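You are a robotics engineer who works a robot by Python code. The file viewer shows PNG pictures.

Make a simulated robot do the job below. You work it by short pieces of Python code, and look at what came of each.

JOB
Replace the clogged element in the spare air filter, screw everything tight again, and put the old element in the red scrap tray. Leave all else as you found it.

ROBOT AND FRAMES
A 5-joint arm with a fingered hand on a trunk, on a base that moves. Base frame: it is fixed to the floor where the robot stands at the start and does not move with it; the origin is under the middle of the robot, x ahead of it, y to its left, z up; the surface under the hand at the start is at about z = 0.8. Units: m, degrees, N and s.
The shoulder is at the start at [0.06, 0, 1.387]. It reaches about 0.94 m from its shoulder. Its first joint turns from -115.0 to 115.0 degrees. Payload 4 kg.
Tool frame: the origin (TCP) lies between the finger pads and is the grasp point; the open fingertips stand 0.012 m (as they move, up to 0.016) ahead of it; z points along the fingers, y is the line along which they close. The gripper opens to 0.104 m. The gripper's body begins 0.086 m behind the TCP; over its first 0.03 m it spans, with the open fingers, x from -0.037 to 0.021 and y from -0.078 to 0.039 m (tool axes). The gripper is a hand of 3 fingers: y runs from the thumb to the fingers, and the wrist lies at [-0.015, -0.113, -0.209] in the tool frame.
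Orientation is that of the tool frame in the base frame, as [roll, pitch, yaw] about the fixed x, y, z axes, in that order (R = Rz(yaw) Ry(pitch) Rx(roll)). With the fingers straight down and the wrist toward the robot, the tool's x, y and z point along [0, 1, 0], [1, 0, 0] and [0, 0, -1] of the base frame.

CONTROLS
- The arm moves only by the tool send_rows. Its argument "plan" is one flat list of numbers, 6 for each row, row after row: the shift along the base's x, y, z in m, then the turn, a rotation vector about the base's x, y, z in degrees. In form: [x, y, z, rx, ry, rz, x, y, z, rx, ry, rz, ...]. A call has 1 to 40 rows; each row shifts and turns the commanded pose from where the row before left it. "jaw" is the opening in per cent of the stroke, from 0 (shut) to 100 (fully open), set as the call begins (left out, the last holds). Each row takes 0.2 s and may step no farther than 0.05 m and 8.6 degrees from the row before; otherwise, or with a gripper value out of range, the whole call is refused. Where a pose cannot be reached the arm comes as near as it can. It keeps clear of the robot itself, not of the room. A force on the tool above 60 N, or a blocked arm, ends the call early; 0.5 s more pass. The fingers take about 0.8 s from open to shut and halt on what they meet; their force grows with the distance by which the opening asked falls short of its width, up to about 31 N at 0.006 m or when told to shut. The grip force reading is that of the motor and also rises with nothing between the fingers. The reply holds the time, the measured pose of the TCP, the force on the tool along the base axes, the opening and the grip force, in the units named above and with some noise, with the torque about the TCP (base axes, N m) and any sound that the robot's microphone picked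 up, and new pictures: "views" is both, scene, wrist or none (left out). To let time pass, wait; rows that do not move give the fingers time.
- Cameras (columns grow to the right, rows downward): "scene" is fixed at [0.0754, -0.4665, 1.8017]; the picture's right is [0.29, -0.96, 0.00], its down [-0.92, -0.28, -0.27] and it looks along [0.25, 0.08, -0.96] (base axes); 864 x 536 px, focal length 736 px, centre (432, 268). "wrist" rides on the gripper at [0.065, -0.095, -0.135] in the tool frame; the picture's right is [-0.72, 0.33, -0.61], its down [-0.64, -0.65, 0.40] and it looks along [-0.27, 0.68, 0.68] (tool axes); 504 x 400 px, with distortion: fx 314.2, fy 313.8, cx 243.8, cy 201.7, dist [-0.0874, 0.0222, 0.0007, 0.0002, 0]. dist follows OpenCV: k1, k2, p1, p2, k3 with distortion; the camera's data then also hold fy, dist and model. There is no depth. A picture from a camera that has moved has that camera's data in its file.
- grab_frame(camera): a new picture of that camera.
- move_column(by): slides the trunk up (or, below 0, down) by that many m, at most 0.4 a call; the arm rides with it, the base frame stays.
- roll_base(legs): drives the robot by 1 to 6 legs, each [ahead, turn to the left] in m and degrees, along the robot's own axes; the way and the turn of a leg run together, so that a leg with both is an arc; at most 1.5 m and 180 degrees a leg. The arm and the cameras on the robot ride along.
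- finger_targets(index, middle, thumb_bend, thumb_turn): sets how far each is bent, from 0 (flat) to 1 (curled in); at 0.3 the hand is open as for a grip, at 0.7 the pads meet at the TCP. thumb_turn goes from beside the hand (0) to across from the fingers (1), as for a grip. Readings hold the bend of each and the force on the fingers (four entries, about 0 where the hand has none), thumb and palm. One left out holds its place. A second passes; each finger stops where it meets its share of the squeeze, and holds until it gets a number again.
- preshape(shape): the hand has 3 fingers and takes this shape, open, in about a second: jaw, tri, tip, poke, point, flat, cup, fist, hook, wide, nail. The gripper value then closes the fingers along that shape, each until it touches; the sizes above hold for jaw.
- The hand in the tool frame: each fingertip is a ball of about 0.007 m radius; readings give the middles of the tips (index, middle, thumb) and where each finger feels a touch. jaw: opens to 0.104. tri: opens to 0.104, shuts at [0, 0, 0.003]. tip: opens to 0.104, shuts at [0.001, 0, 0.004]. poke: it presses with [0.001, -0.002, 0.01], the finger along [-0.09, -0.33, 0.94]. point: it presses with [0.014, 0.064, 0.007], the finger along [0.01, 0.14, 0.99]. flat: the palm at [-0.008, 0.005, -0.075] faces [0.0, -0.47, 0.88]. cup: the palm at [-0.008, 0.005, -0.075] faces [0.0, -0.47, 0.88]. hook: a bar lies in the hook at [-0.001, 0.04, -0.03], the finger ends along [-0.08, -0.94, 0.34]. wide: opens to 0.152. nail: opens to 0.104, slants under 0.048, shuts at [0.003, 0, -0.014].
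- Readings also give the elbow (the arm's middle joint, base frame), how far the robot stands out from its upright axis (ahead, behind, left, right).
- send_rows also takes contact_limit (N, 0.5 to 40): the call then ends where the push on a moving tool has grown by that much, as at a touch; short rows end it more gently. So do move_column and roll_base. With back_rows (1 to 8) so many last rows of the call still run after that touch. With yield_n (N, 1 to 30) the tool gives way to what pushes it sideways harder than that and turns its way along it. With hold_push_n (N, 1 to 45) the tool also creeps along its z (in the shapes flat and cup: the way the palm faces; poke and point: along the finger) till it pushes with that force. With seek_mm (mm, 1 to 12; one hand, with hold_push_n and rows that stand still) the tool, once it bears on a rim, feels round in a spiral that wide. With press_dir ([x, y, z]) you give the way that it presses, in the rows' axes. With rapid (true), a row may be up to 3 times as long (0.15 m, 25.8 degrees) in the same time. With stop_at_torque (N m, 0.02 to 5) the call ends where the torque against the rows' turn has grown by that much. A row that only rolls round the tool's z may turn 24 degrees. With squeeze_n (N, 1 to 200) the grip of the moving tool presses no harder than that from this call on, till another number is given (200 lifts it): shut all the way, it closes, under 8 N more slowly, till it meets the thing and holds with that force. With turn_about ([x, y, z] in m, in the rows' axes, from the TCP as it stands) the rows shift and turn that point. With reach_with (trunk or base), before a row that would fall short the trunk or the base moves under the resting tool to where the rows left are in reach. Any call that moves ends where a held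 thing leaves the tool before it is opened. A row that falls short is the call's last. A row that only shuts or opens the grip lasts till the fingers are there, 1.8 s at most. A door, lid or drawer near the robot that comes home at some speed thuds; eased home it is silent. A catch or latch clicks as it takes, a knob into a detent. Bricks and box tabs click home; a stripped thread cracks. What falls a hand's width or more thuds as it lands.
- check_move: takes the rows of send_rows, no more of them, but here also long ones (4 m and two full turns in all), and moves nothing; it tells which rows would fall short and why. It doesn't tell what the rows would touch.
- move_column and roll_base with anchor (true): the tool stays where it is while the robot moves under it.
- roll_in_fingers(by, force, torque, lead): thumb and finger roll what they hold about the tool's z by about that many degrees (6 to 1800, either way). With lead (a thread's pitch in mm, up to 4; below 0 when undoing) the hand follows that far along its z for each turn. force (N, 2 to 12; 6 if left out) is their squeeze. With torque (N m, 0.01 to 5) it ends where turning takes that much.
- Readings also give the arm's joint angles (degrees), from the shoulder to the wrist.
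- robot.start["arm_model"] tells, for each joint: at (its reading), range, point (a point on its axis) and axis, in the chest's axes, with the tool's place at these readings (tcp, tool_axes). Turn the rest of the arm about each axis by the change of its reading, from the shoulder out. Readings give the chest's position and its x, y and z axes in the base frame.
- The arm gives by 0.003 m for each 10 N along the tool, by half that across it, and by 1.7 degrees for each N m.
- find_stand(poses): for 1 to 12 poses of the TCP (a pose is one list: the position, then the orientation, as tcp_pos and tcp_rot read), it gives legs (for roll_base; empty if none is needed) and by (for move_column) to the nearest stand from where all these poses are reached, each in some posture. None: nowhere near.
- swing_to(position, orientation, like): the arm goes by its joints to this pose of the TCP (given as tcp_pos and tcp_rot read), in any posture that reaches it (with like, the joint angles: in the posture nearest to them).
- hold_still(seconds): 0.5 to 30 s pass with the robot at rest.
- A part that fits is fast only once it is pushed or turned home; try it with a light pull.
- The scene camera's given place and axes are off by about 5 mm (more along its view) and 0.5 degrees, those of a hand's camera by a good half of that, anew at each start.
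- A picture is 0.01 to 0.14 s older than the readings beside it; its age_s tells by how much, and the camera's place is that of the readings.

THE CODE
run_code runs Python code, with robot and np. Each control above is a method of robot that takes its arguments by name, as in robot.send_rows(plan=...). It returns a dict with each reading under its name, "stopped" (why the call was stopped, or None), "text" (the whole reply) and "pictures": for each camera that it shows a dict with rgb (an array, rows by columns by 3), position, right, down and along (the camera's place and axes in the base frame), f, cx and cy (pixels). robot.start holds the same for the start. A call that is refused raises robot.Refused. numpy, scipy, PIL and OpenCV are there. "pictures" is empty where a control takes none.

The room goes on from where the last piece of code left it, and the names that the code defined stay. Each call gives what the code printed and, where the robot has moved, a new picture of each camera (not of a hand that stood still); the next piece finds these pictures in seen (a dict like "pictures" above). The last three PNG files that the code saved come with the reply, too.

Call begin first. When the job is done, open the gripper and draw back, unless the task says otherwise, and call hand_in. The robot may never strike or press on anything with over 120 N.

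Request:
begin()

```text
The code runs in /workdir/runs/start0.
clock: 0.0
tcp_pos: [0.3339, 0.017, 0.9534]
tcp_rot: [-179.9, -0.2, 90.1]
wrist_force: [-0.1, 0.4, -0.3]
wrist_torque: [0.01, 0.0, 0.0]
finger_gap: 0.1036
grip_force: 0.1
shape: jaw
bend: [0.3, 0.3, 0.3, 0.97]
finger forces: [0.0, 0.0, 0.0, 0.0, 0.0, 0.2]
fingertips: [[0.0054, 0.0575, 0.0026], [-0.0114, 0.0587, 0.0042], [-0.0001, -0.0589, 0.0017]]
joint angles: [-0.4, 68.3, 0.0, 145.8, 0.0, -71.1, 0.3]
elbow: [0.3902, -0.001, 1.4781]
trunk travel left (down, up): [-0.9, 0.09]
robot x, y, heading: [0.0023, -0.0009, 0.2]
stands out: [0.459, 0.286, 0.326, 0.326]
chest position: [-0.0009, -0.0013, 1.3855]
chest axes: [[1.0, 0.0, 0.0], [0.0, 1.0, -0.0001], [0.0, 0.0001, 1.0]]
at 0 s; pictures: scene, wrist
```

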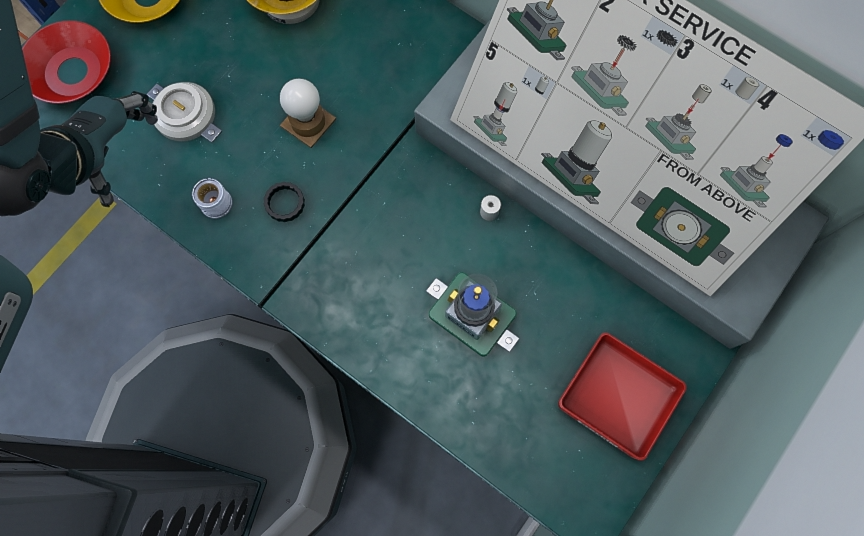

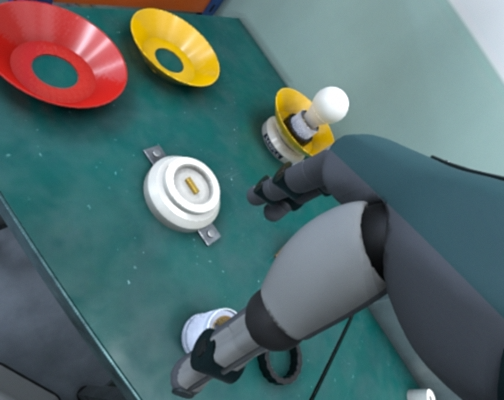

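```python
from PIL import Image
import cv2, json
print(robot.start.keys())
for k,v in robot.start.items():
    if k not in('pictures','text'): print(k,v)
p=robot.start['pictures']['scene']
print({k:v for k,v in p.items() if k!='rgb'})
print({k:v for k,v in robot.start['pictures']['wrist'].items() if k!='rgb'})
def crop(p,x0,y0,x1,y1,s,name):
    im=Image.fromarray(np.asarray(p['rgb']).astype(np.uint8)).crop((x0,y0,x1,y1))
    im=im.resize((int((x1-x0)*s),int((y1-y0)*s)),Image.BICUBIC); im.save(name)
crop(p,440,0,864,300,3,'a.png')
crop(p,410,180,560,370,6,'b.png')
```

```text
dict_keys(['stopped', 'text', 'clock', 'tcp_pos', 'tcp_rot', 'wrist_force', 'wrist_torque', 'finger_gap', 'grip_force', 'shape', 'bend', 'finger forces', 'fingertips', 'joint angles', 'elbow', 'trunk travel left (down, up)', 'robot x, y, heading', 'stands out', 'chest position', 'chest axes', 'pictures', 'arm_model'])
stopped None
clock 0.0
tcp_pos [0.3339, 0.017, 0.9534]
tcp_rot [-179.9, -0.2, 90.1]
wrist_force [-0.1, 0.4, -0.3]
wrist_torque [0.01, 0.0, 0.0]
finger_gap 0.1036
grip_force 0.1
shape jaw
bend [0.3, 0.3, 0.3, 0.97]
finger forces [0.0, 0.0, 0.0, 0.0, 0.0, 0.2]
fingertips [[0.0054, 0.0575, 0.0026], [-0.0114, 0.0587, 0.0042], [-0.0001, -0.0589, 0.0017]]
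joint angles [-0.4, 68.3, 0.0, 145.8, 0.0, -71.1, 0.3]
elbow [0.3902, -0.001, 1.4781]
trunk travel left (down, up) [-0.9, 0.09]
robot x, y, heading [0.0023, -0.0009, 0.2]
stands out [0.459, 0.286, 0.326, 0.326]
chest position [-0.0009, -0.0013, 1.3855]
chest axes [[1.0, 0.0, 0.0], [0.0, 1.0, -0.0001], [0.0, 0.0001, 1.0]]
arm_model {'at': [-0.4, 68.32, 0.0, 145.82, 0.0, -71.13, 0.34], 'range': [[-112.0, 112.0], [-18.0, 155.0], [0.0, 0.0], [2.0, 147.0], [0.0, 0.0], [-115.0, 115.0], [-172.0, 172.0]], 'point': [[0.06, -0.0001, -0.0999], [0.06, -0.0001, 0.0001], [0.1546, 0.0006, 0.0377], [0.3891, 0.0022, 0.0907], [0.3564, 0.002, -0.0242], [0.2211, 0.001, -0.2238], [0.2632, 0.0013, -0.2797]], 'axis': [[0.0, 0.0001, -1.0], [-0.0071, 1.0, 0.0001], [0.0, 0.0, 0.0], [-0.0071, 1.0, 0.0001], [0.0, 0.0, 0.0], [-0.0071, 1.0, 0.0001], [0.6018, 0.0043, -0.7987]], 'slides': [False, False, False, False, False, False, False], 'tcp': [0.3345, 0.0172, -0.433], 'tool_axes': [[-0.0024, 1.0, 0.0036], [1.0, 0.0024, 0.0], [0.0, 0.0036, -1.0]]}
{'position': array([ 0.0754, -0.4665,  1.8017]), 'right': array([ 0.2866, -0.958 ,  0.    ]), 'down': array([-0.9236, -0.2763, -0.2659]), 'along': array([ 0.2547,  0.0762, -0.964 ]), 'f': 736.3, 'cx': 432.0, 'cy': 268.0, 'age_s': 0.04}
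{'position': array([0.2385, 0.0813, 1.0882]), 'right': array([ 0.327 , -0.7197,  0.6124]), 'down': array([-0.6511, -0.6413, -0.406 ]), 'along': array([ 0.6849, -0.266 , -0.6784]), 'f': 314.2, 'cx': 243.8, 'cy': 201.7, 'fy': 313.8, 'dist': array([-0.0874,  0.0222,  0.0007,  0.0002,  0.    ]), 'model': 'radial', 'age_s': 0.031}
at 0 s; pictures: a.png, b.png
```

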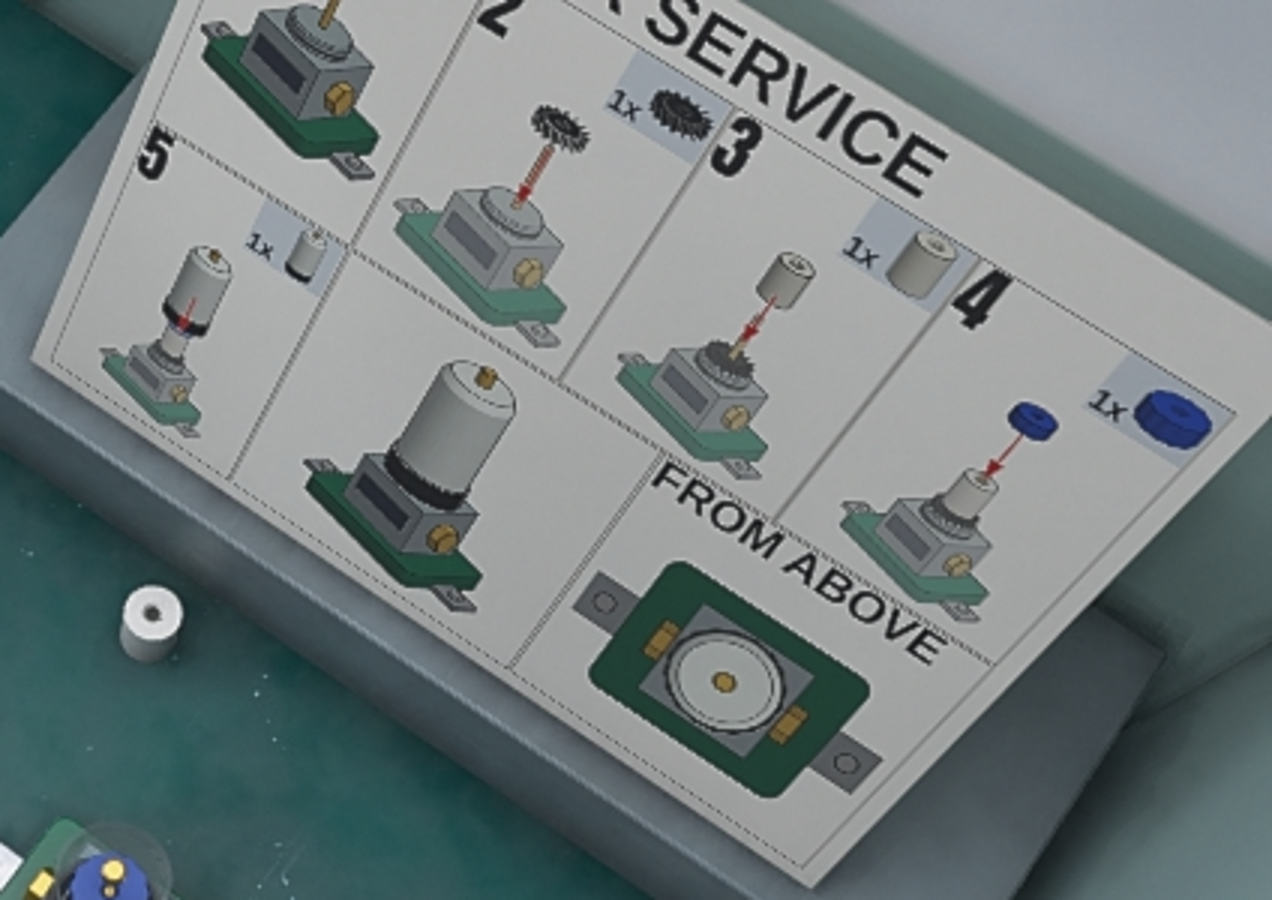

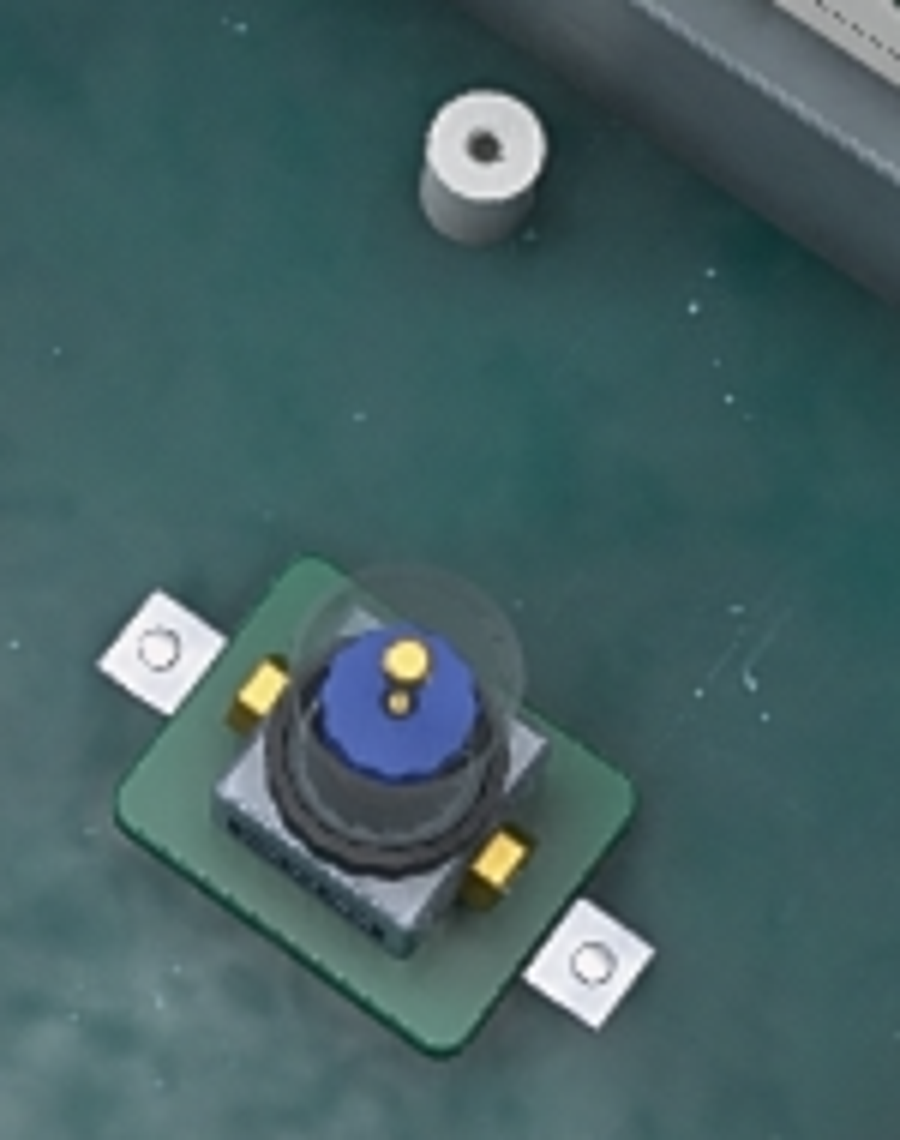

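```python
from scipy.spatial.transform import Rotation as Rot
def ray(p,u,v):
    if 'dist' in p and p['dist'] is not None:
        K=np.array([[p['f'],0,p['cx']],[0,p.get('fy',p['f']),p['cy']],[0,0,1]])
        xy=cv2.undistortPoints(np.array([[[u,v]]],float),K,np.array(p['dist'],float))[0,0]
    else: xy=[(u-p['cx'])/p['f'],(v-p['cy'])/p['f']]
    d=np.array(p['along'])+xy[0]*np.array(p['right'])+xy[1]*np.array(p['down'])
    return np.array(p['position']),d/np.linalg.norm(d)
def bp(p,u,v,z):
    o,d=ray(p,u,v); return o+d*(z-o[2])/d[2]
def proj(p,X):
    X=np.atleast_2d(X)-np.array(p['position'])
    c=np.stack([X@p['right'],X@p['down'],X@p['along']],1)
    x=c[:,0]/c[:,2];y=c[:,1]/c[:,2]
    if 'dist' in p and p['dist'] is not None:
        k1,k2,p1,p2,k3=p['dist'];r2=x*x+y*y;f=1+k1*r2+k2*r2*r2+k3*r2**3
        x,y=x*f+2*p1*x*y+p2*(r2+2*x*x),y*f+p1*(r2+2*y*y)+2*p2*x*y
    return np.stack([p['f']*x+p['cx'],p.get('fy',p['f'])*y+p['cy']],1)
S0=robot.start['pictures']['scene']
pts={'tabL':(410+160/6,180+650/6),'tabR':(410+592/6,180+963/6),'newel_bot':(410+477/6,180+190/6),'tray':(622,396),
'e1':(263,306),'e2':(555,535),'e3':(115,200),'seam_far':(414,120),'ledge1':(414,112),'ledge2':(735,348),'ring':(285,202),'sock':(212,198),'bulb':(308,125),'rose':(185,111),'wall':(640,535)}
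for k,(u,v) in pts.items(): print(k,bp(S0,u,v,0.8).round(4))
for z in (0.83,0.86,0.89,0.92,0.95):
    print(z,bp(S0,410+407/6,180+660/6,z).round(4),bp(S0,410+398/6,180+702/6,z).round(4),bp(S0,410+485/6,180+146/6,z).round(4))
```

```text
tabL [ 0.3136 -0.402   0.8   ]
tabR [ 0.2713 -0.5178  0.8   ]
newel_bot [ 0.4445 -0.4426  0.8   ]
tray [ 0.2421 -0.6837  0.8   ]
e1 [ 0.2201 -0.1778  0.8   ]
e2 [ 0.0448 -0.6403  0.8   ]
e3 [0.3064 0.0817 0.8   ]
seam_far [ 0.5521 -0.2958  0.8   ]
ledge1 [ 0.5647 -0.292   0.8   ]
ledge2 [ 0.3501 -0.8176  0.8   ]
ring [ 0.374  -0.1551  0.8   ]
sock [ 0.3495 -0.0517  0.8   ]
bulb [ 0.499  -0.1468  0.8   ]
rose [0.4679 0.0375 0.8   ]
wall [ 0.0761 -0.7448  0.8   ]
0.83 [ 0.3203 -0.4582  0.83  ] [ 0.3103 -0.4589  0.83  ] [ 0.4445 -0.4422  0.83  ]
0.86 [ 0.3127 -0.4584  0.86  ] [ 0.3031 -0.4591  0.86  ] [ 0.4331 -0.4429  0.86  ]
0.89 [ 0.3052 -0.4587  0.89  ] [ 0.2958 -0.4594  0.89  ] [ 0.4217 -0.4437  0.89  ]
0.92 [ 0.2976 -0.459   0.92  ] [ 0.2886 -0.4596  0.92  ] [ 0.4103 -0.4444  0.92  ]
0.95 [ 0.29   -0.4592  0.95  ] [ 0.2813 -0.4598  0.95  ] [ 0.3989 -0.4452  0.95  ]
at 0 s; pictures: none, as the robot has not moved
```

```python
last=robot.start
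def Rm(rpy): return Rot.from_euler('xyz',rpy,degrees=True)
def j1():
    c=np.array(last['chest position']);ax=np.array(last['chest axes'])
    return c+0.06*ax[0]
def downR(P,pitch=0.0):
    # tool orientation with roll joint at 0; pitch>0 tips the fingers outward
    o=j1();d=np.array(P[:2])-o[:2];r=np.hypot(*d)
    az=np.degrees(np.arctan2(d[1],d[0])-np.arcsin(0.0153/r))
    return Rot.from_euler('z',az,degrees=True)*Rot.from_euler('y',-pitch,degrees=True)*Rm([180,0,90])
def polar(az,r,z):
    o=j1();return np.array([o[0]+r*np.cos(np.radians(az)),o[1]+r*np.sin(np.radians(az)),z])
def show(r,extra=()):
    ks=['clock','stopped','tcp_pos','tcp_rot','wrist_force','wrist_torque','finger_gap','grip_force']+list(extra)
    print(' | '.join(f"{k}={r.get(k)}" for k in ks))
    for l in r['text'].split('\n'):
        if 'sound' in l.lower() or 'short' in l.lower(): print('   ',l)
def do(f,**kw):
    global last
    r=f(**kw)
    if 'tcp_pos' in r: last=r
    return r
def curpitch():
    z=Rm(last['tcp_rot']).as_matrix()[:,2];P=np.array(last['tcp_pos']);d=(P-j1())[:2];d/=np.linalg.norm(d)
    return np.degrees(np.arctan2(z[:2]@d,-z[2]))
def mkplan(ways,step=0.03,pitch=0.0,astep=6):
    P=np.array(last['tcp_pos'],float);R=Rm(last['tcp_rot']);plan=[];p0=curpitch()
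    for W in ways:
        W=np.array(W,float)
        ang=np.degrees((downR(W,pitch)*R.inv()).magnitude())
        n=max(1,int(np.ceil(np.linalg.norm(W-P)/step)),int(np.ceil(ang/astep)))
        A=P.copy()
        for i in range(1,n+1):
            Q=A+(W-A)*i/n;Rq=downR(Q,p0+(pitch-p0)*i/n)
            plan+=list(Q-P)+list((Rq*R.inv()).as_rotvec(degrees=True));P=Q;R=Rq
        p0=pitch
    return [float(x) for x in plan]
def goto(*ways,step=0.03,pitch=0.0,quiet=False,**kw):
    plan=mkplan(ways,step,pitch)
    r=do(robot.send_rows,plan=plan,**kw)
    if not quiet: show(r)
    return r
ways=[polar(0,0.36,1.04),polar(-25,0.36,1.05),polar(-50,0.36,1.05),polar(-72,0.36,1.03)]
print(robot.check_move(plan=mkplan(ways))['text'])
r=goto(*ways)
print(r['text'])
```

```text
every row is in reach
fingertips at the last pose, as now bent (base frame): [[0.192, -0.398, 1.027], [0.176, -0.404, 1.026], [0.155, -0.287, 1.028]]
clock=5.0 | stopped=None | tcp_pos=[0.1718, -0.3435, 1.0276] | tcp_rot=[179.7, -0.1, 15.4] | wrist_force=[1.2, -0.2, 0.0] | wrist_torque=[-0.02, 0.0, -0.01] | finger_gap=0.1036 | grip_force=0.1
clock: 5.0
tcp_pos: [0.1718, -0.3435, 1.0276]
tcp_rot: [179.7, -0.1, 15.4]
wrist_force: [1.2, -0.2, 0.0]
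wrist_torque: [-0.02, 0.0, -0.01]
finger_gap: 0.1036
grip_force: 0.1
shape: jaw
bend: [0.3, 0.3, 0.3, 0.97]
finger forces: [0.0, 0.0, 0.0, 0.0, 0.0, 0.1]
fingertips: [[0.0054, 0.0575, 0.0026], [-0.0114, 0.0587, 0.0042], [-0.0001, -0.0589, 0.0017]]
joint angles: [74.4, 46.6, 0.0, 143.6, 0.0, -47.6, 0.2]
elbow: [0.1329, -0.2621, 1.5934]
joints allow a turn about the tool's z of: [0.0, 0.0]
trunk travel left (down, up): [-0.9, 0.09]
robot x, y, heading: [0.0023, -0.0009, 0.2]
stands out: [0.286, 0.286, 0.326, 0.421]
chest position: [-0.0006, -0.0012, 1.3855]
chest axes: [[1.0, 0.0, -0.0002], [0.0, 1.0, -0.0002], [0.0002, 0.0002, 1.0]]
at 5 s; pictures: scene, wrist
```

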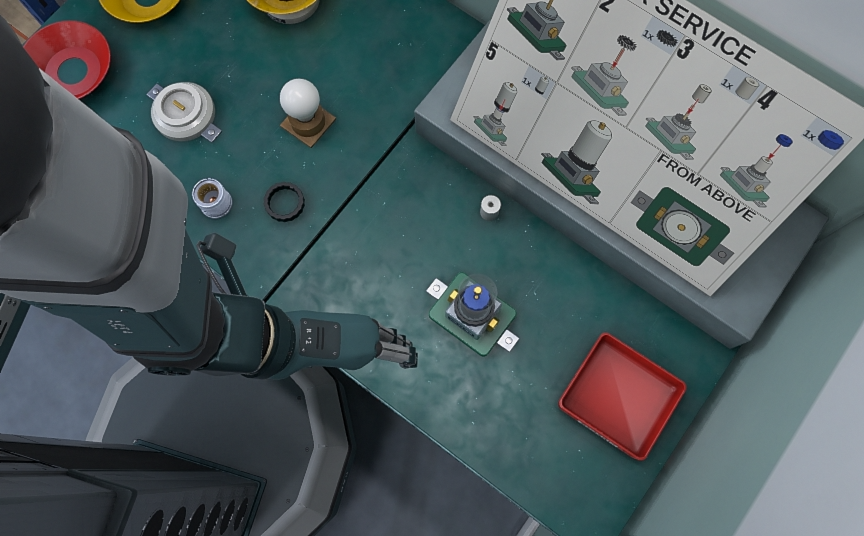

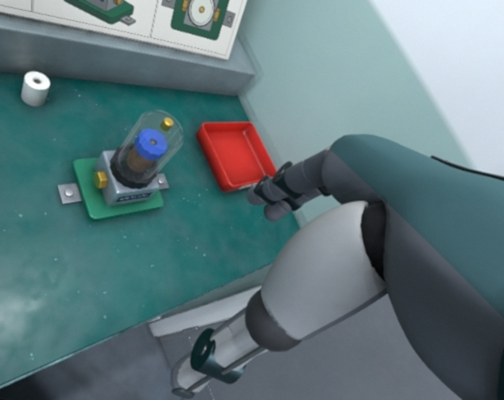

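```python
views={}
def grab(cam,name=None):
    r=robot.grab_frame(camera=cam);p=r['pictures'][cam]
    if name: views[name]=p
    return p
W1=grab('wrist','w1')
r=goto(polar(-55,0.40,1.10),pitch=25)
W2=grab('wrist','w2')
crop(W2,0,0,504,400,2.4,'a.png')
r=goto(polar(-68,0.39,1.0),polar(-70,0.40,0.93),pitch=0)
W3=grab('wrist','w3')
crop(W3,0,0,260,260,4,'b.png')
```

```text
clock=6.1 | stopped=None | tcp_pos=[0.2126, -0.341, 1.0525] | tcp_rot=[172.1, 0.0, 21.8] | wrist_force=[-0.2, 0.6, 0.3] | wrist_torque=[0.0, -0.03, 0.0] | finger_gap=0.1036 | grip_force=0.0
    out of reach, approached as far as the arm can: row 3 (row 3: joint 3 at its end (1 is at the shoulder); short by 0.024 m and 5.0 degrees)
clock=7.6 | stopped=None | tcp_pos=[0.1936, -0.3771, 0.9307] | tcp_rot=[179.4, 0.3, 17.9] | wrist_force=[-0.4, -0.2, 0.2] | wrist_torque=[-0.01, 0.0, -0.03] | finger_gap=0.1038 | grip_force=0.0
at 8 s; pictures: scene, wrist, a.png, b.png
```

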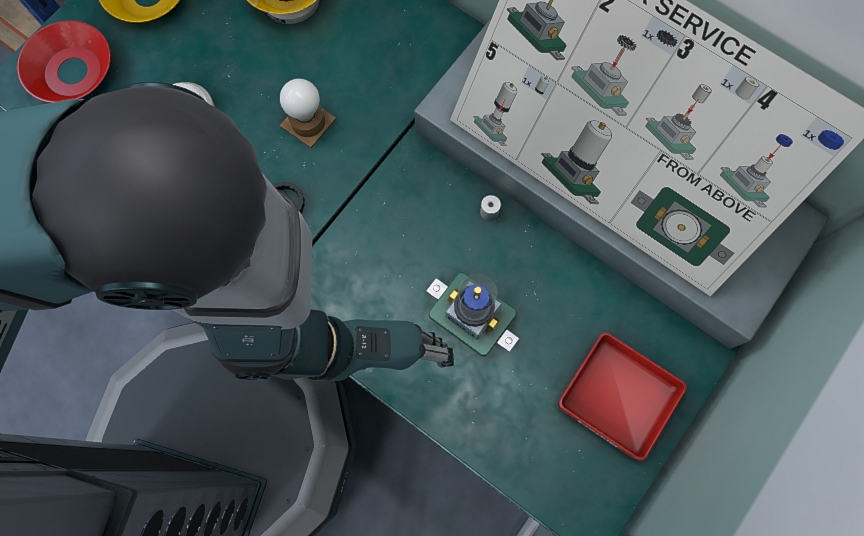

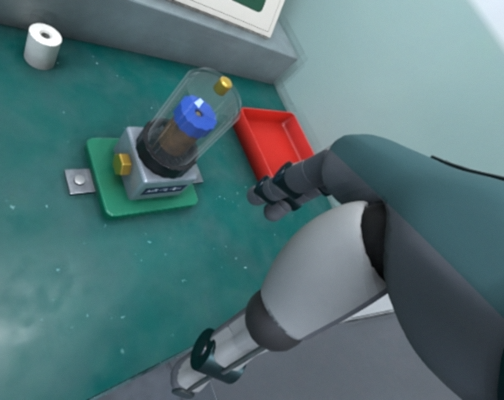

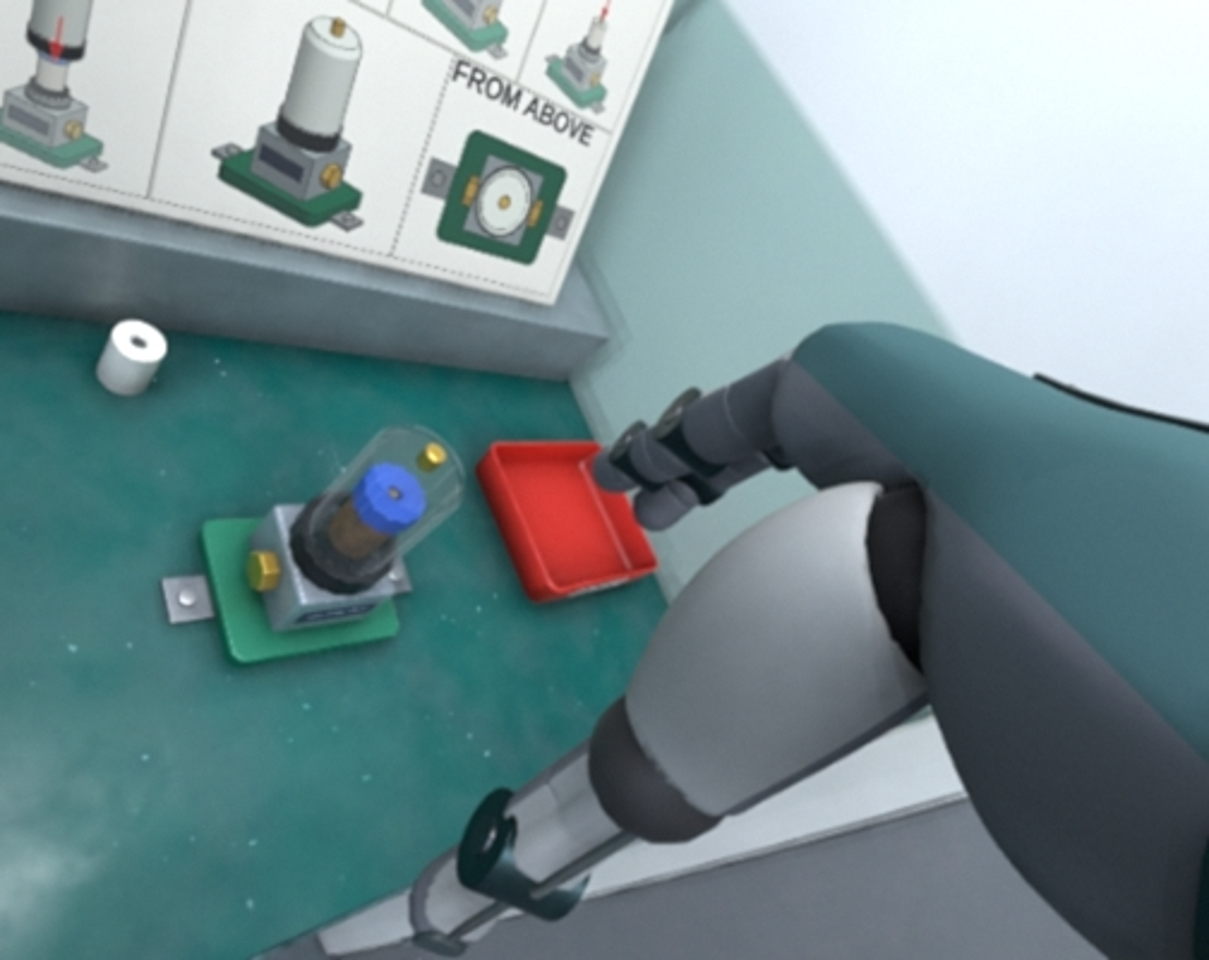

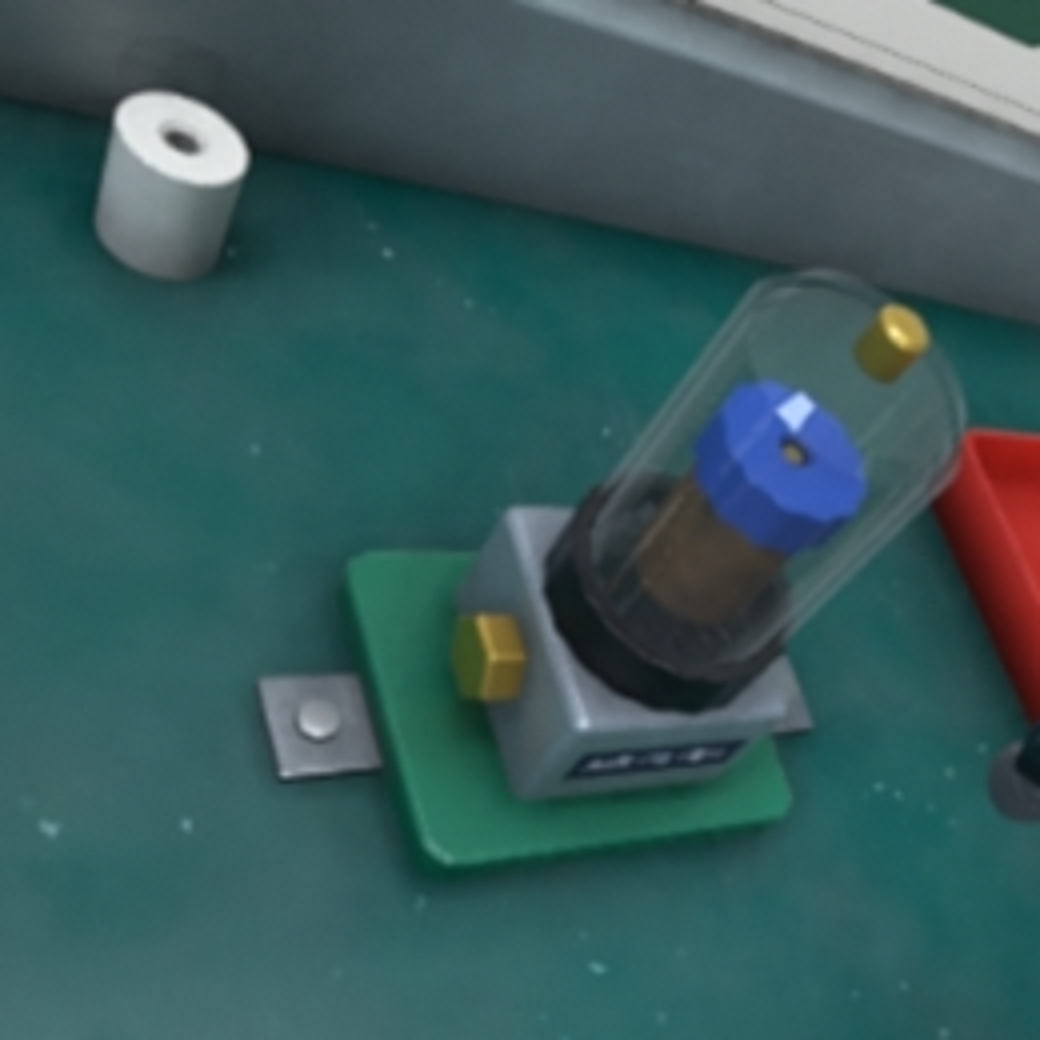

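```python
def tri(obs):
    A=np.zeros((3,3));b=np.zeros(3);rs=[]
    for p,u,v in obs:
        o,d=ray(p,u,v);M=np.eye(3)-np.outer(d,d);A+=M;b+=M@o;rs.append((o,M))
    X=np.linalg.solve(A,b)
    return X.round(4),[round(float(np.linalg.norm(M@(X-o))),4) for o,M in rs]
O={'knob':[(S0,410+407/6,180+660/6),(W2,435/2.4,452/2.4),(W3,903/4,328/4)],
'stud':[(S0,410+398/6,180+702/6),(W2,396/2.4,494/2.4),(W3,793/4,455/4)],
'new':[(S0,410+485/6,180+146/6),(W2,139/2.4,342/2.4),(W3,181/4,141/4)],
'tabL':[(S0,410+160/6,180+650/6),(W2,187/2.4,598/2.4),(W3,317/4,717/4)]}
for k,o in O.items(): print(k,tri(o),tri(o[1:]))
crop(W1,0,40,260,240,4,'a.png')
```

```text
knob (array([ 0.2928, -0.4591,  0.9422]), [0.0008, 0.0005, 0.0002]) (array([ 0.2935, -0.4602,  0.9414]), [0.0001, 0.0001])
stud (array([ 0.2923, -0.4595,  0.9046]), [0.0001, 0.0006, 0.0006]) (array([ 0.2931, -0.4623,  0.9021]), [0.0005, 0.0005])
new (array([ 0.4478, -0.4413,  0.8252]), [0.0016, 0.0008, 0.0013]) (array([ 0.4481, -0.4407,  0.8259]), [0.0007, 0.0007])
tabL (array([ 0.3153, -0.4016,  0.7953]), [0.0006, 0.0004, 0.0009]) (array([ 0.3125, -0.396 ,  0.8064]), [0.0003, 0.0003])
at 8 s; pictures: a.png
```

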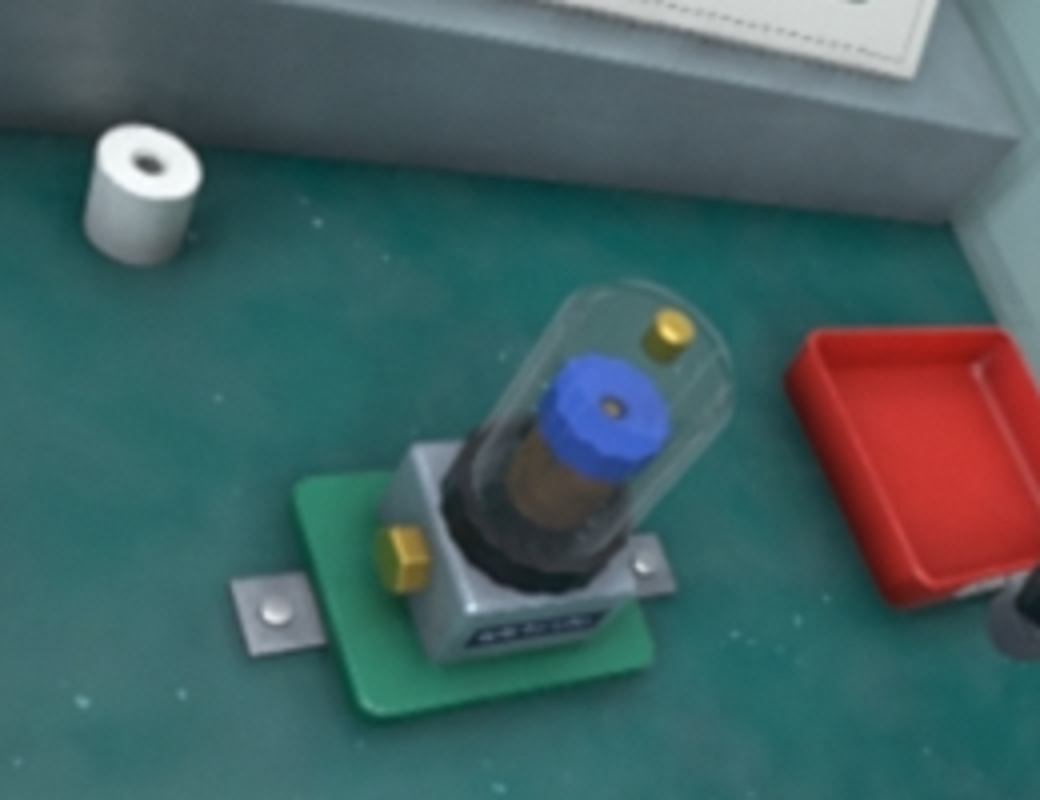

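```python
from PIL import ImageDraw
def over(p,box,s,circles,name,pts=()):
    x0,y0,x1,y1=box
    im=Image.fromarray(np.asarray(p['rgb']).astype(np.uint8)).crop(box).resize((int((x1-x0)*s),int((y1-y0)*s)),Image.BICUBIC)
    d=ImageDraw.Draw(im);t=np.linspace(0,2*np.pi,48,endpoint=False)
    for (cx,cy,z,rr,col) in circles:
        uv=(proj(p,np.stack([cx+rr*np.cos(t),cy+rr*np.sin(t),z+0*t],1))-[x0,y0])*s
        for u,v in uv: d.ellipse([u-1.2,v-1.2,u+1.2,v+1.2],fill=col)
    for X in pts:
        u,v=((proj(p,X)-[x0,y0])*s)[0];d.line([u-6,v,u+6,v],fill='magenta');d.line([u,v-6,u,v+6],fill='magenta')
    im.save(name)
F=np.array([0.2927,-0.4595]);N=np.array([0.4478,-0.4413])
C=[(*F,0.932,0.0235,'red'),(*F,0.905,0.017,'yellow'),(*F,0.893,0.017,'yellow'),(*F,0.858,0.027,'cyan'),(*F,0.845,0.027,'cyan'),(*F,0.865,0.014,'orange'),(*N,0.825,0.014,'red'),(*N,0.795,0.014,'red')]
over(W3,(10,10,260,210),5,C,'a.png')
over(S0,(420,185,530,350),6,C,'b.png')
r=do(robot.preshape,shape='tip');print(r['text'])
```

```text
clock: 8.5
tcp_pos: [0.195, -0.3782, 0.9295]
tcp_rot: [179.4, 0.3, 17.9]
wrist_force: [-0.7, 0.0, 0.7]
wrist_torque: [0.0, 0.01, 0.01]
finger_gap: 0.1036
grip_force: 0.1
shape: tip
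bend: [0.31, 0.92, 0.3, 0.97]
finger forces: [0.1, 0.1, 0.0, 0.0, 0.0, 0.1]
fingertips: [[-0.0001, 0.0578, 0.003], [-0.0088, -0.0038, -0.0463], [-0.0001, -0.0589, 0.0017]]
joint angles: [72.5, 65.6, 0.0, 126.8, 0.0, -50.0, -0.5]
elbow: [0.1535, -0.311, 1.4916]
trunk travel left (down, up): [-0.9, 0.09]
robot x, y, heading: [0.0023, -0.0009, 0.2]
stands out: [0.286, 0.286, 0.326, 0.443]
chest position: [-0.0009, -0.0015, 1.3855]
chest axes: [[1.0, 0.0, 0.0], [0.0, 1.0, 0.0], [0.0, 0.0, 1.0]]
at 9 s; pictures: scene, wrist, a.png, b.png
```

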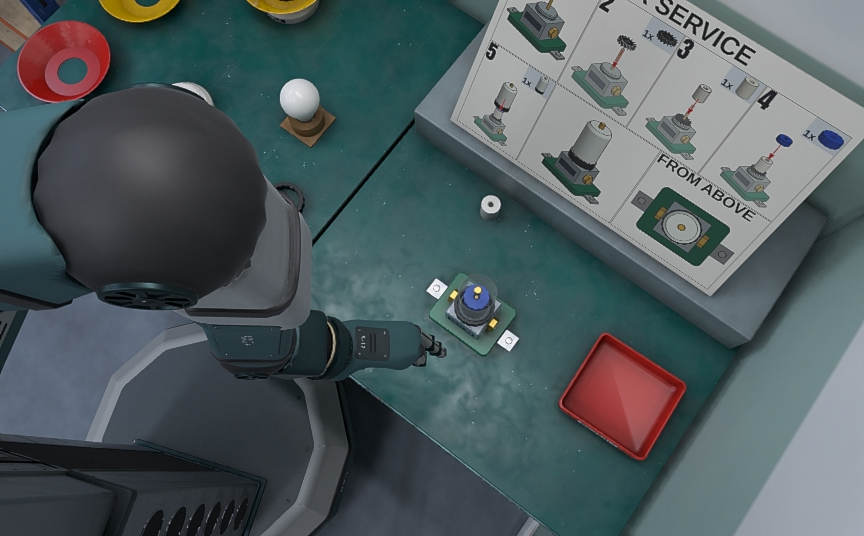

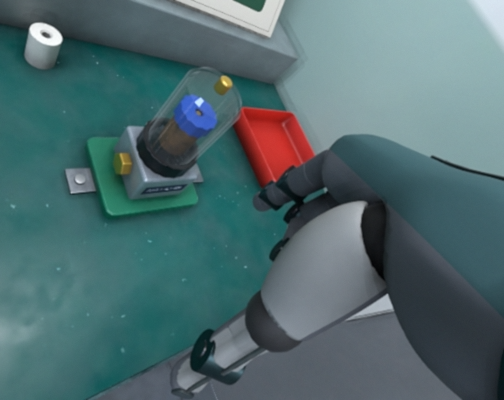

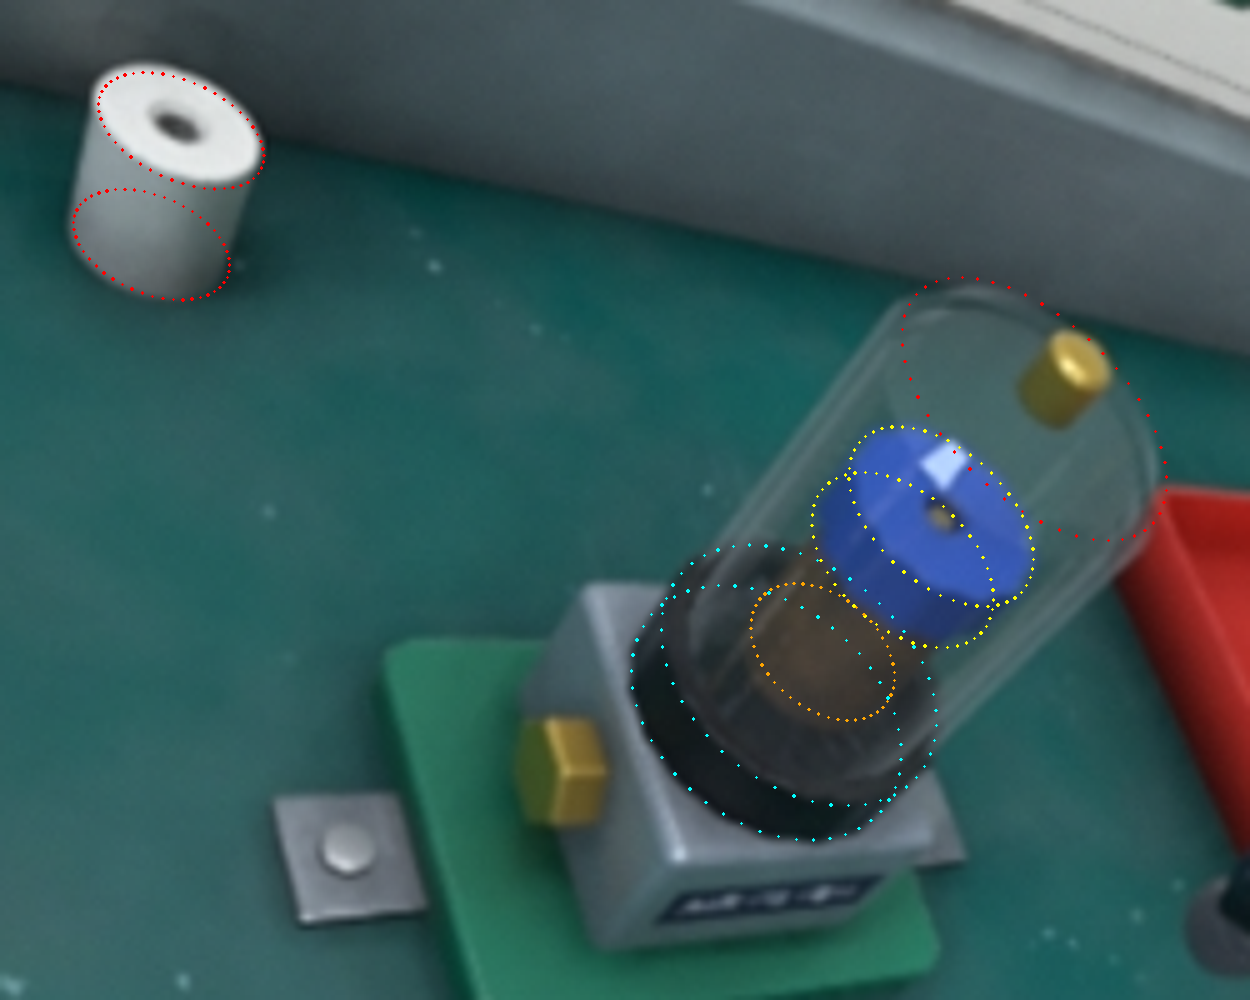

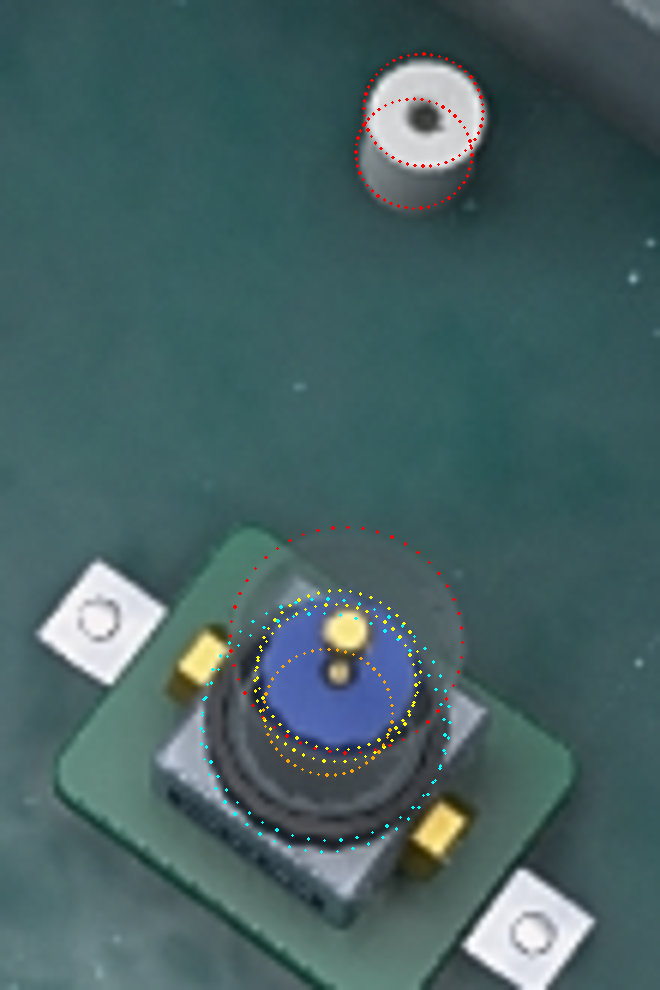

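```python
P=np.array(last['tcp_pos'])
r=goto([P[0],P[1],0.98],[*F,0.98])
r=do(robot.hold_still,seconds=0.6);show(r,['joint angles'])
print(downR([*F,0.98]).as_euler('xyz',degrees=True))
r=goto([*F,0.965]);
r=do(robot.hold_still,seconds=0.6);show(r,['joint angles'])
W4=grab('wrist','w4')
over(W4,(100,150,340,400),4,C[:5],'a.png',pts=[[*F,0.942]])
```

```text
clock=10.4 | stopped=None | tcp_pos=[0.2904, -0.4609, 0.98] | tcp_rot=[-179.8, 0.2, 25.4] | wrist_force=[-0.2, -0.6, 0.2] | wrist_torque=[0.05, 0.01, -0.01] | finger_gap=0.104 | grip_force=0.2
clock=11.0 | stopped=None | tcp_pos=[0.2904, -0.4604, 0.9799] | tcp_rot=[-179.9, 0.2, 25.3] | wrist_force=[0.1, 0.3, -0.3] | wrist_torque=[0.03, 0.0, 0.01] | finger_gap=0.104 | grip_force=0.1 | joint angles=[65.0, 58.3, 0.0, 112.5, 0.0, -27.7, -0.3]
[180.           0.          25.32833762]
clock=11.7 | stopped=None | tcp_pos=[0.2935, -0.4597, 0.9658] | tcp_rot=[-179.8, 0.0, 25.5] | wrist_force=[-0.8, 0.2, -0.3] | wrist_torque=[-0.03, 0.04, 0.01] | finger_gap=0.104 | grip_force=0.2
clock=12.3 | stopped=None | tcp_pos=[0.2935, -0.4598, 0.9657] | tcp_rot=[-179.8, 0.0, 25.5] | wrist_force=[0.5, -0.1, 0.2] | wrist_torque=[0.0, 0.03, 0.0] | finger_gap=0.104 | grip_force=0.0 | joint angles=[64.6, 60.6, 0.0, 111.0, 0.0, -28.6, 0.0]
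at 12 s; pictures: scene, wrist, a.png
```

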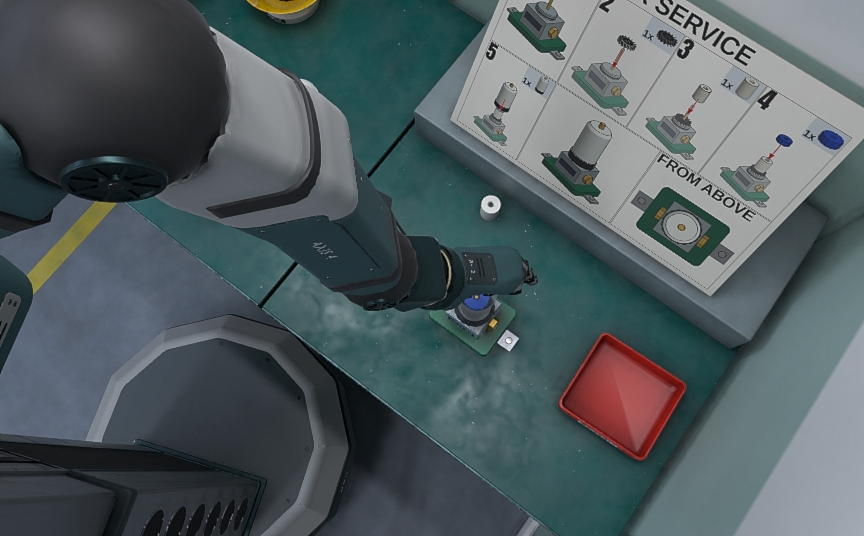

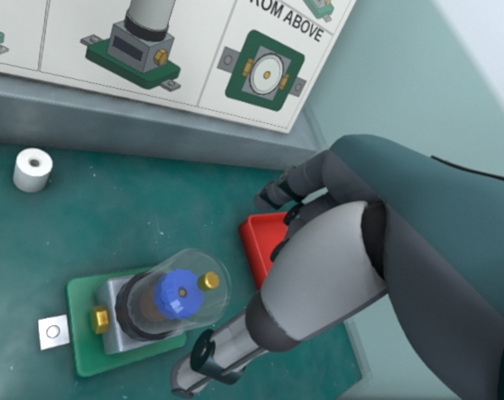

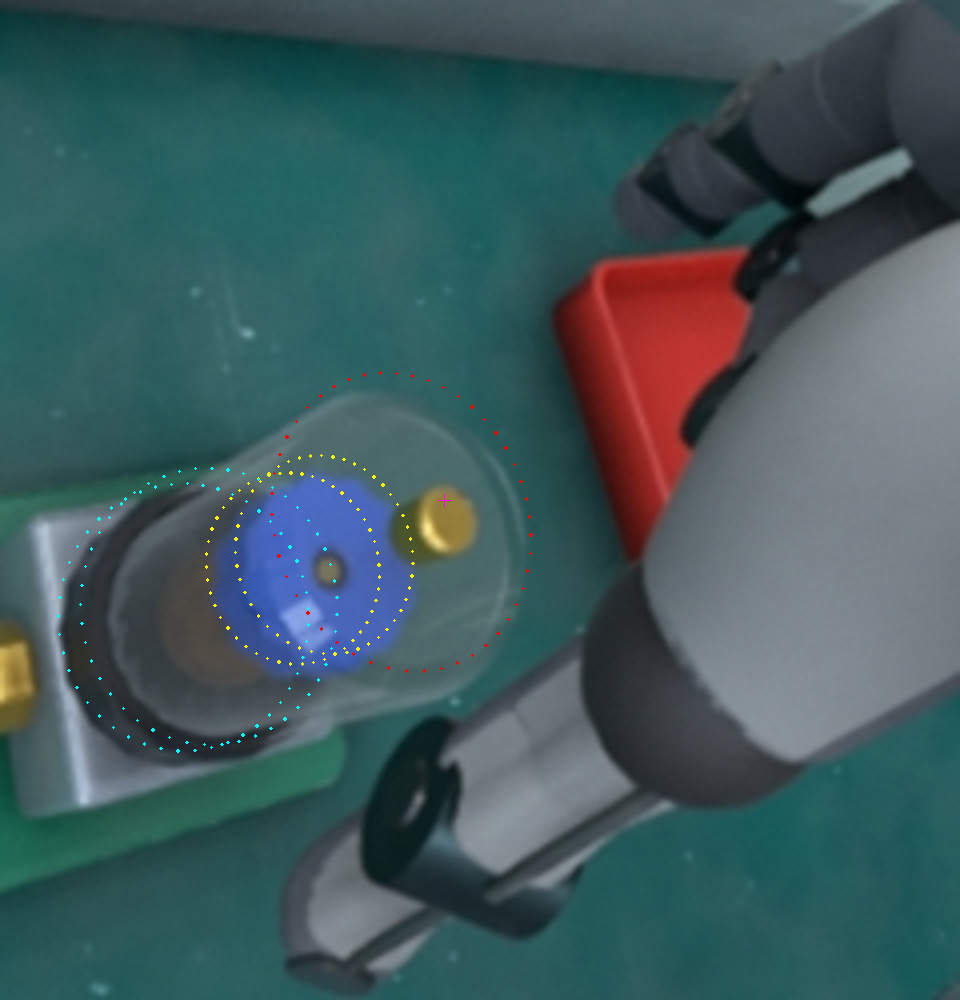

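```python
cal=[]
def snap(name=None):
    r=do(robot.hold_still,seconds=0.6)
    g=robot.grab_frame(camera='wrist');p=g['pictures']['wrist']
    p=dict(p);p['tcp']=np.array(g.get('tcp_pos',r['tcp_pos']));p['rot']=np.array(g.get('tcp_rot',r['tcp_rot']));p['tips']=np.array(g.get('fingertips',r['fingertips']))
    if name: views[name]=p
    return p
cal.append(snap())
rad=(F-j1()[:2]);rad/=np.linalg.norm(rad);lat=np.array([-rad[1],rad[0]])
def rl(a,b,z,C=None):
    C=F if C is None else C
    return [*(C+a*rad+b*lat),z]
for (a,b,z,pt) in [(0,0,1.04,0),(-0.06,-0.04,1.0,0),(-0.06,0.03,0.975,0),(-0.09,0.0,0.975,-15),(0.0,-0.03,0.985,-15),(-0.03,-0.01,0.98,15)]:
    goto(rl(a,b,z),pitch=pt);cal.append(snap())
goto(rl(0,0,0.975),pitch=0)
for p in cal:
    R=Rm(p['rot']).as_matrix()
    print((R.T@(p['position']-p['tcp'])).round(4),(R.T@p['along']).round(4),(R.T@p['right']).round(4))
def sheet(ps,Xs,half,s,name):
    Wd=2*half*s;im=Image.new('RGB',(Wd*len(ps),Wd*len(Xs)));org={}
    for i,p in enumerate(ps):
        for j,X in enumerate(Xs):
            u,v=proj(p,X)[0];x0,y0=int(round(u))-half,int(round(v))-half;org[i,j]=(x0,y0)
            im.paste(Image.fromarray(np.asarray(p['rgb']).astype(np.uint8)).crop((x0,y0,x0+2*half,y0+2*half)).resize((Wd,Wd),Image.BICUBIC),(i*Wd,j*Wd))
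    im.save(name);return org
Xs=[[*F,0.942],[*F,0.9045],[*N,0.825],[0.3153,-0.4016,0.798]]
cal2=[W1,W3]
org=sheet(cal,Xs,16,6,'a.png')
```

```text
clock=14.0 | stopped=None | tcp_pos=[0.2939, -0.4604, 1.0392] | tcp_rot=[-179.9, 0.1, 25.3] | wrist_force=[0.4, 0.1, 0.3] | wrist_torque=[0.04, 0.02, 0.01] | finger_gap=0.104 | grip_force=0.1
clock=15.6 | stopped=None | tcp_pos=[0.2292, -0.4223, 1.0013] | tcp_rot=[179.9, -0.3, 19.5] | wrist_force=[0.7, 0.6, 0.0] | wrist_torque=[0.02, -0.02, -0.01] | finger_gap=0.104 | grip_force=0.2
clock=17.1 | stopped=None | tcp_pos=[0.2929, -0.3894, 0.9744] | tcp_rot=[-179.9, 0.1, 28.8] | wrist_force=[0.1, -0.1, 0.7] | wrist_torque=[0.01, -0.01, 0.01] | finger_gap=0.104 | grip_force=0.0
clock=18.7 | stopped=None | tcp_pos=[0.2517, -0.3822, 0.9741] | tcp_rot=[-165.3, 0.0, 24.6] | wrist_force=[0.6, 0.4, 0.0] | wrist_torque=[-0.01, 0.0, 0.02] | finger_gap=0.104 | grip_force=0.1
clock=20.6 | stopped=None | tcp_pos=[0.2661, -0.4713, 0.9845] | tcp_rot=[-164.5, -0.1, 21.7] | wrist_force=[-0.1, -0.1, -0.1] | wrist_torque=[-0.01, 0.01, -0.02] | finger_gap=0.104 | grip_force=0.0
clock=22.9 | stopped=None | tcp_pos=[0.27, -0.4386, 0.9799] | tcp_rot=[164.7, 0.0, 23.8] | wrist_force=[-0.4, 0.3, -0.5] | wrist_torque=[-0.03, -0.02, -0.04] | finger_gap=0.104 | grip_force=0.0
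clock=24.5 | stopped=None | tcp_pos=[0.2925, -0.4583, 0.976] | tcp_rot=[179.9, -0.1, 25.0] | wrist_force=[-0.3, -0.7, -0.1] | wrist_torque=[0.0, -0.01, 0.02] | finger_gap=0.104 | grip_force=0.0
[ 0.0646 -0.0945 -0.1344] [-0.2704  0.6851  0.6765] [-0.7206  0.3221 -0.614 ]
[ 0.0658 -0.0958 -0.1329] [-0.268   0.6833  0.6793] [-0.7186  0.3279 -0.6133]
[ 0.0642 -0.0947 -0.1338] [-0.2681  0.6844  0.678 ] [-0.719   0.3263 -0.6137]
[ 0.0628 -0.0964 -0.1332] [-0.2686  0.686   0.6763] [-0.7178  0.3257 -0.6153]
[ 0.0663 -0.095  -0.135 ] [-0.2686  0.6829  0.6793] [-0.7187  0.3274 -0.6133]
[ 0.0647 -0.0951 -0.1333] [-0.2691  0.6845  0.6776] [-0.7194  0.3249 -0.6139]
[ 0.0662 -0.096  -0.1344] [-0.268   0.6835  0.6789] [-0.7191  0.3271 -0.6132]
at 24 s; pictures: scene, wrist, a.png
```

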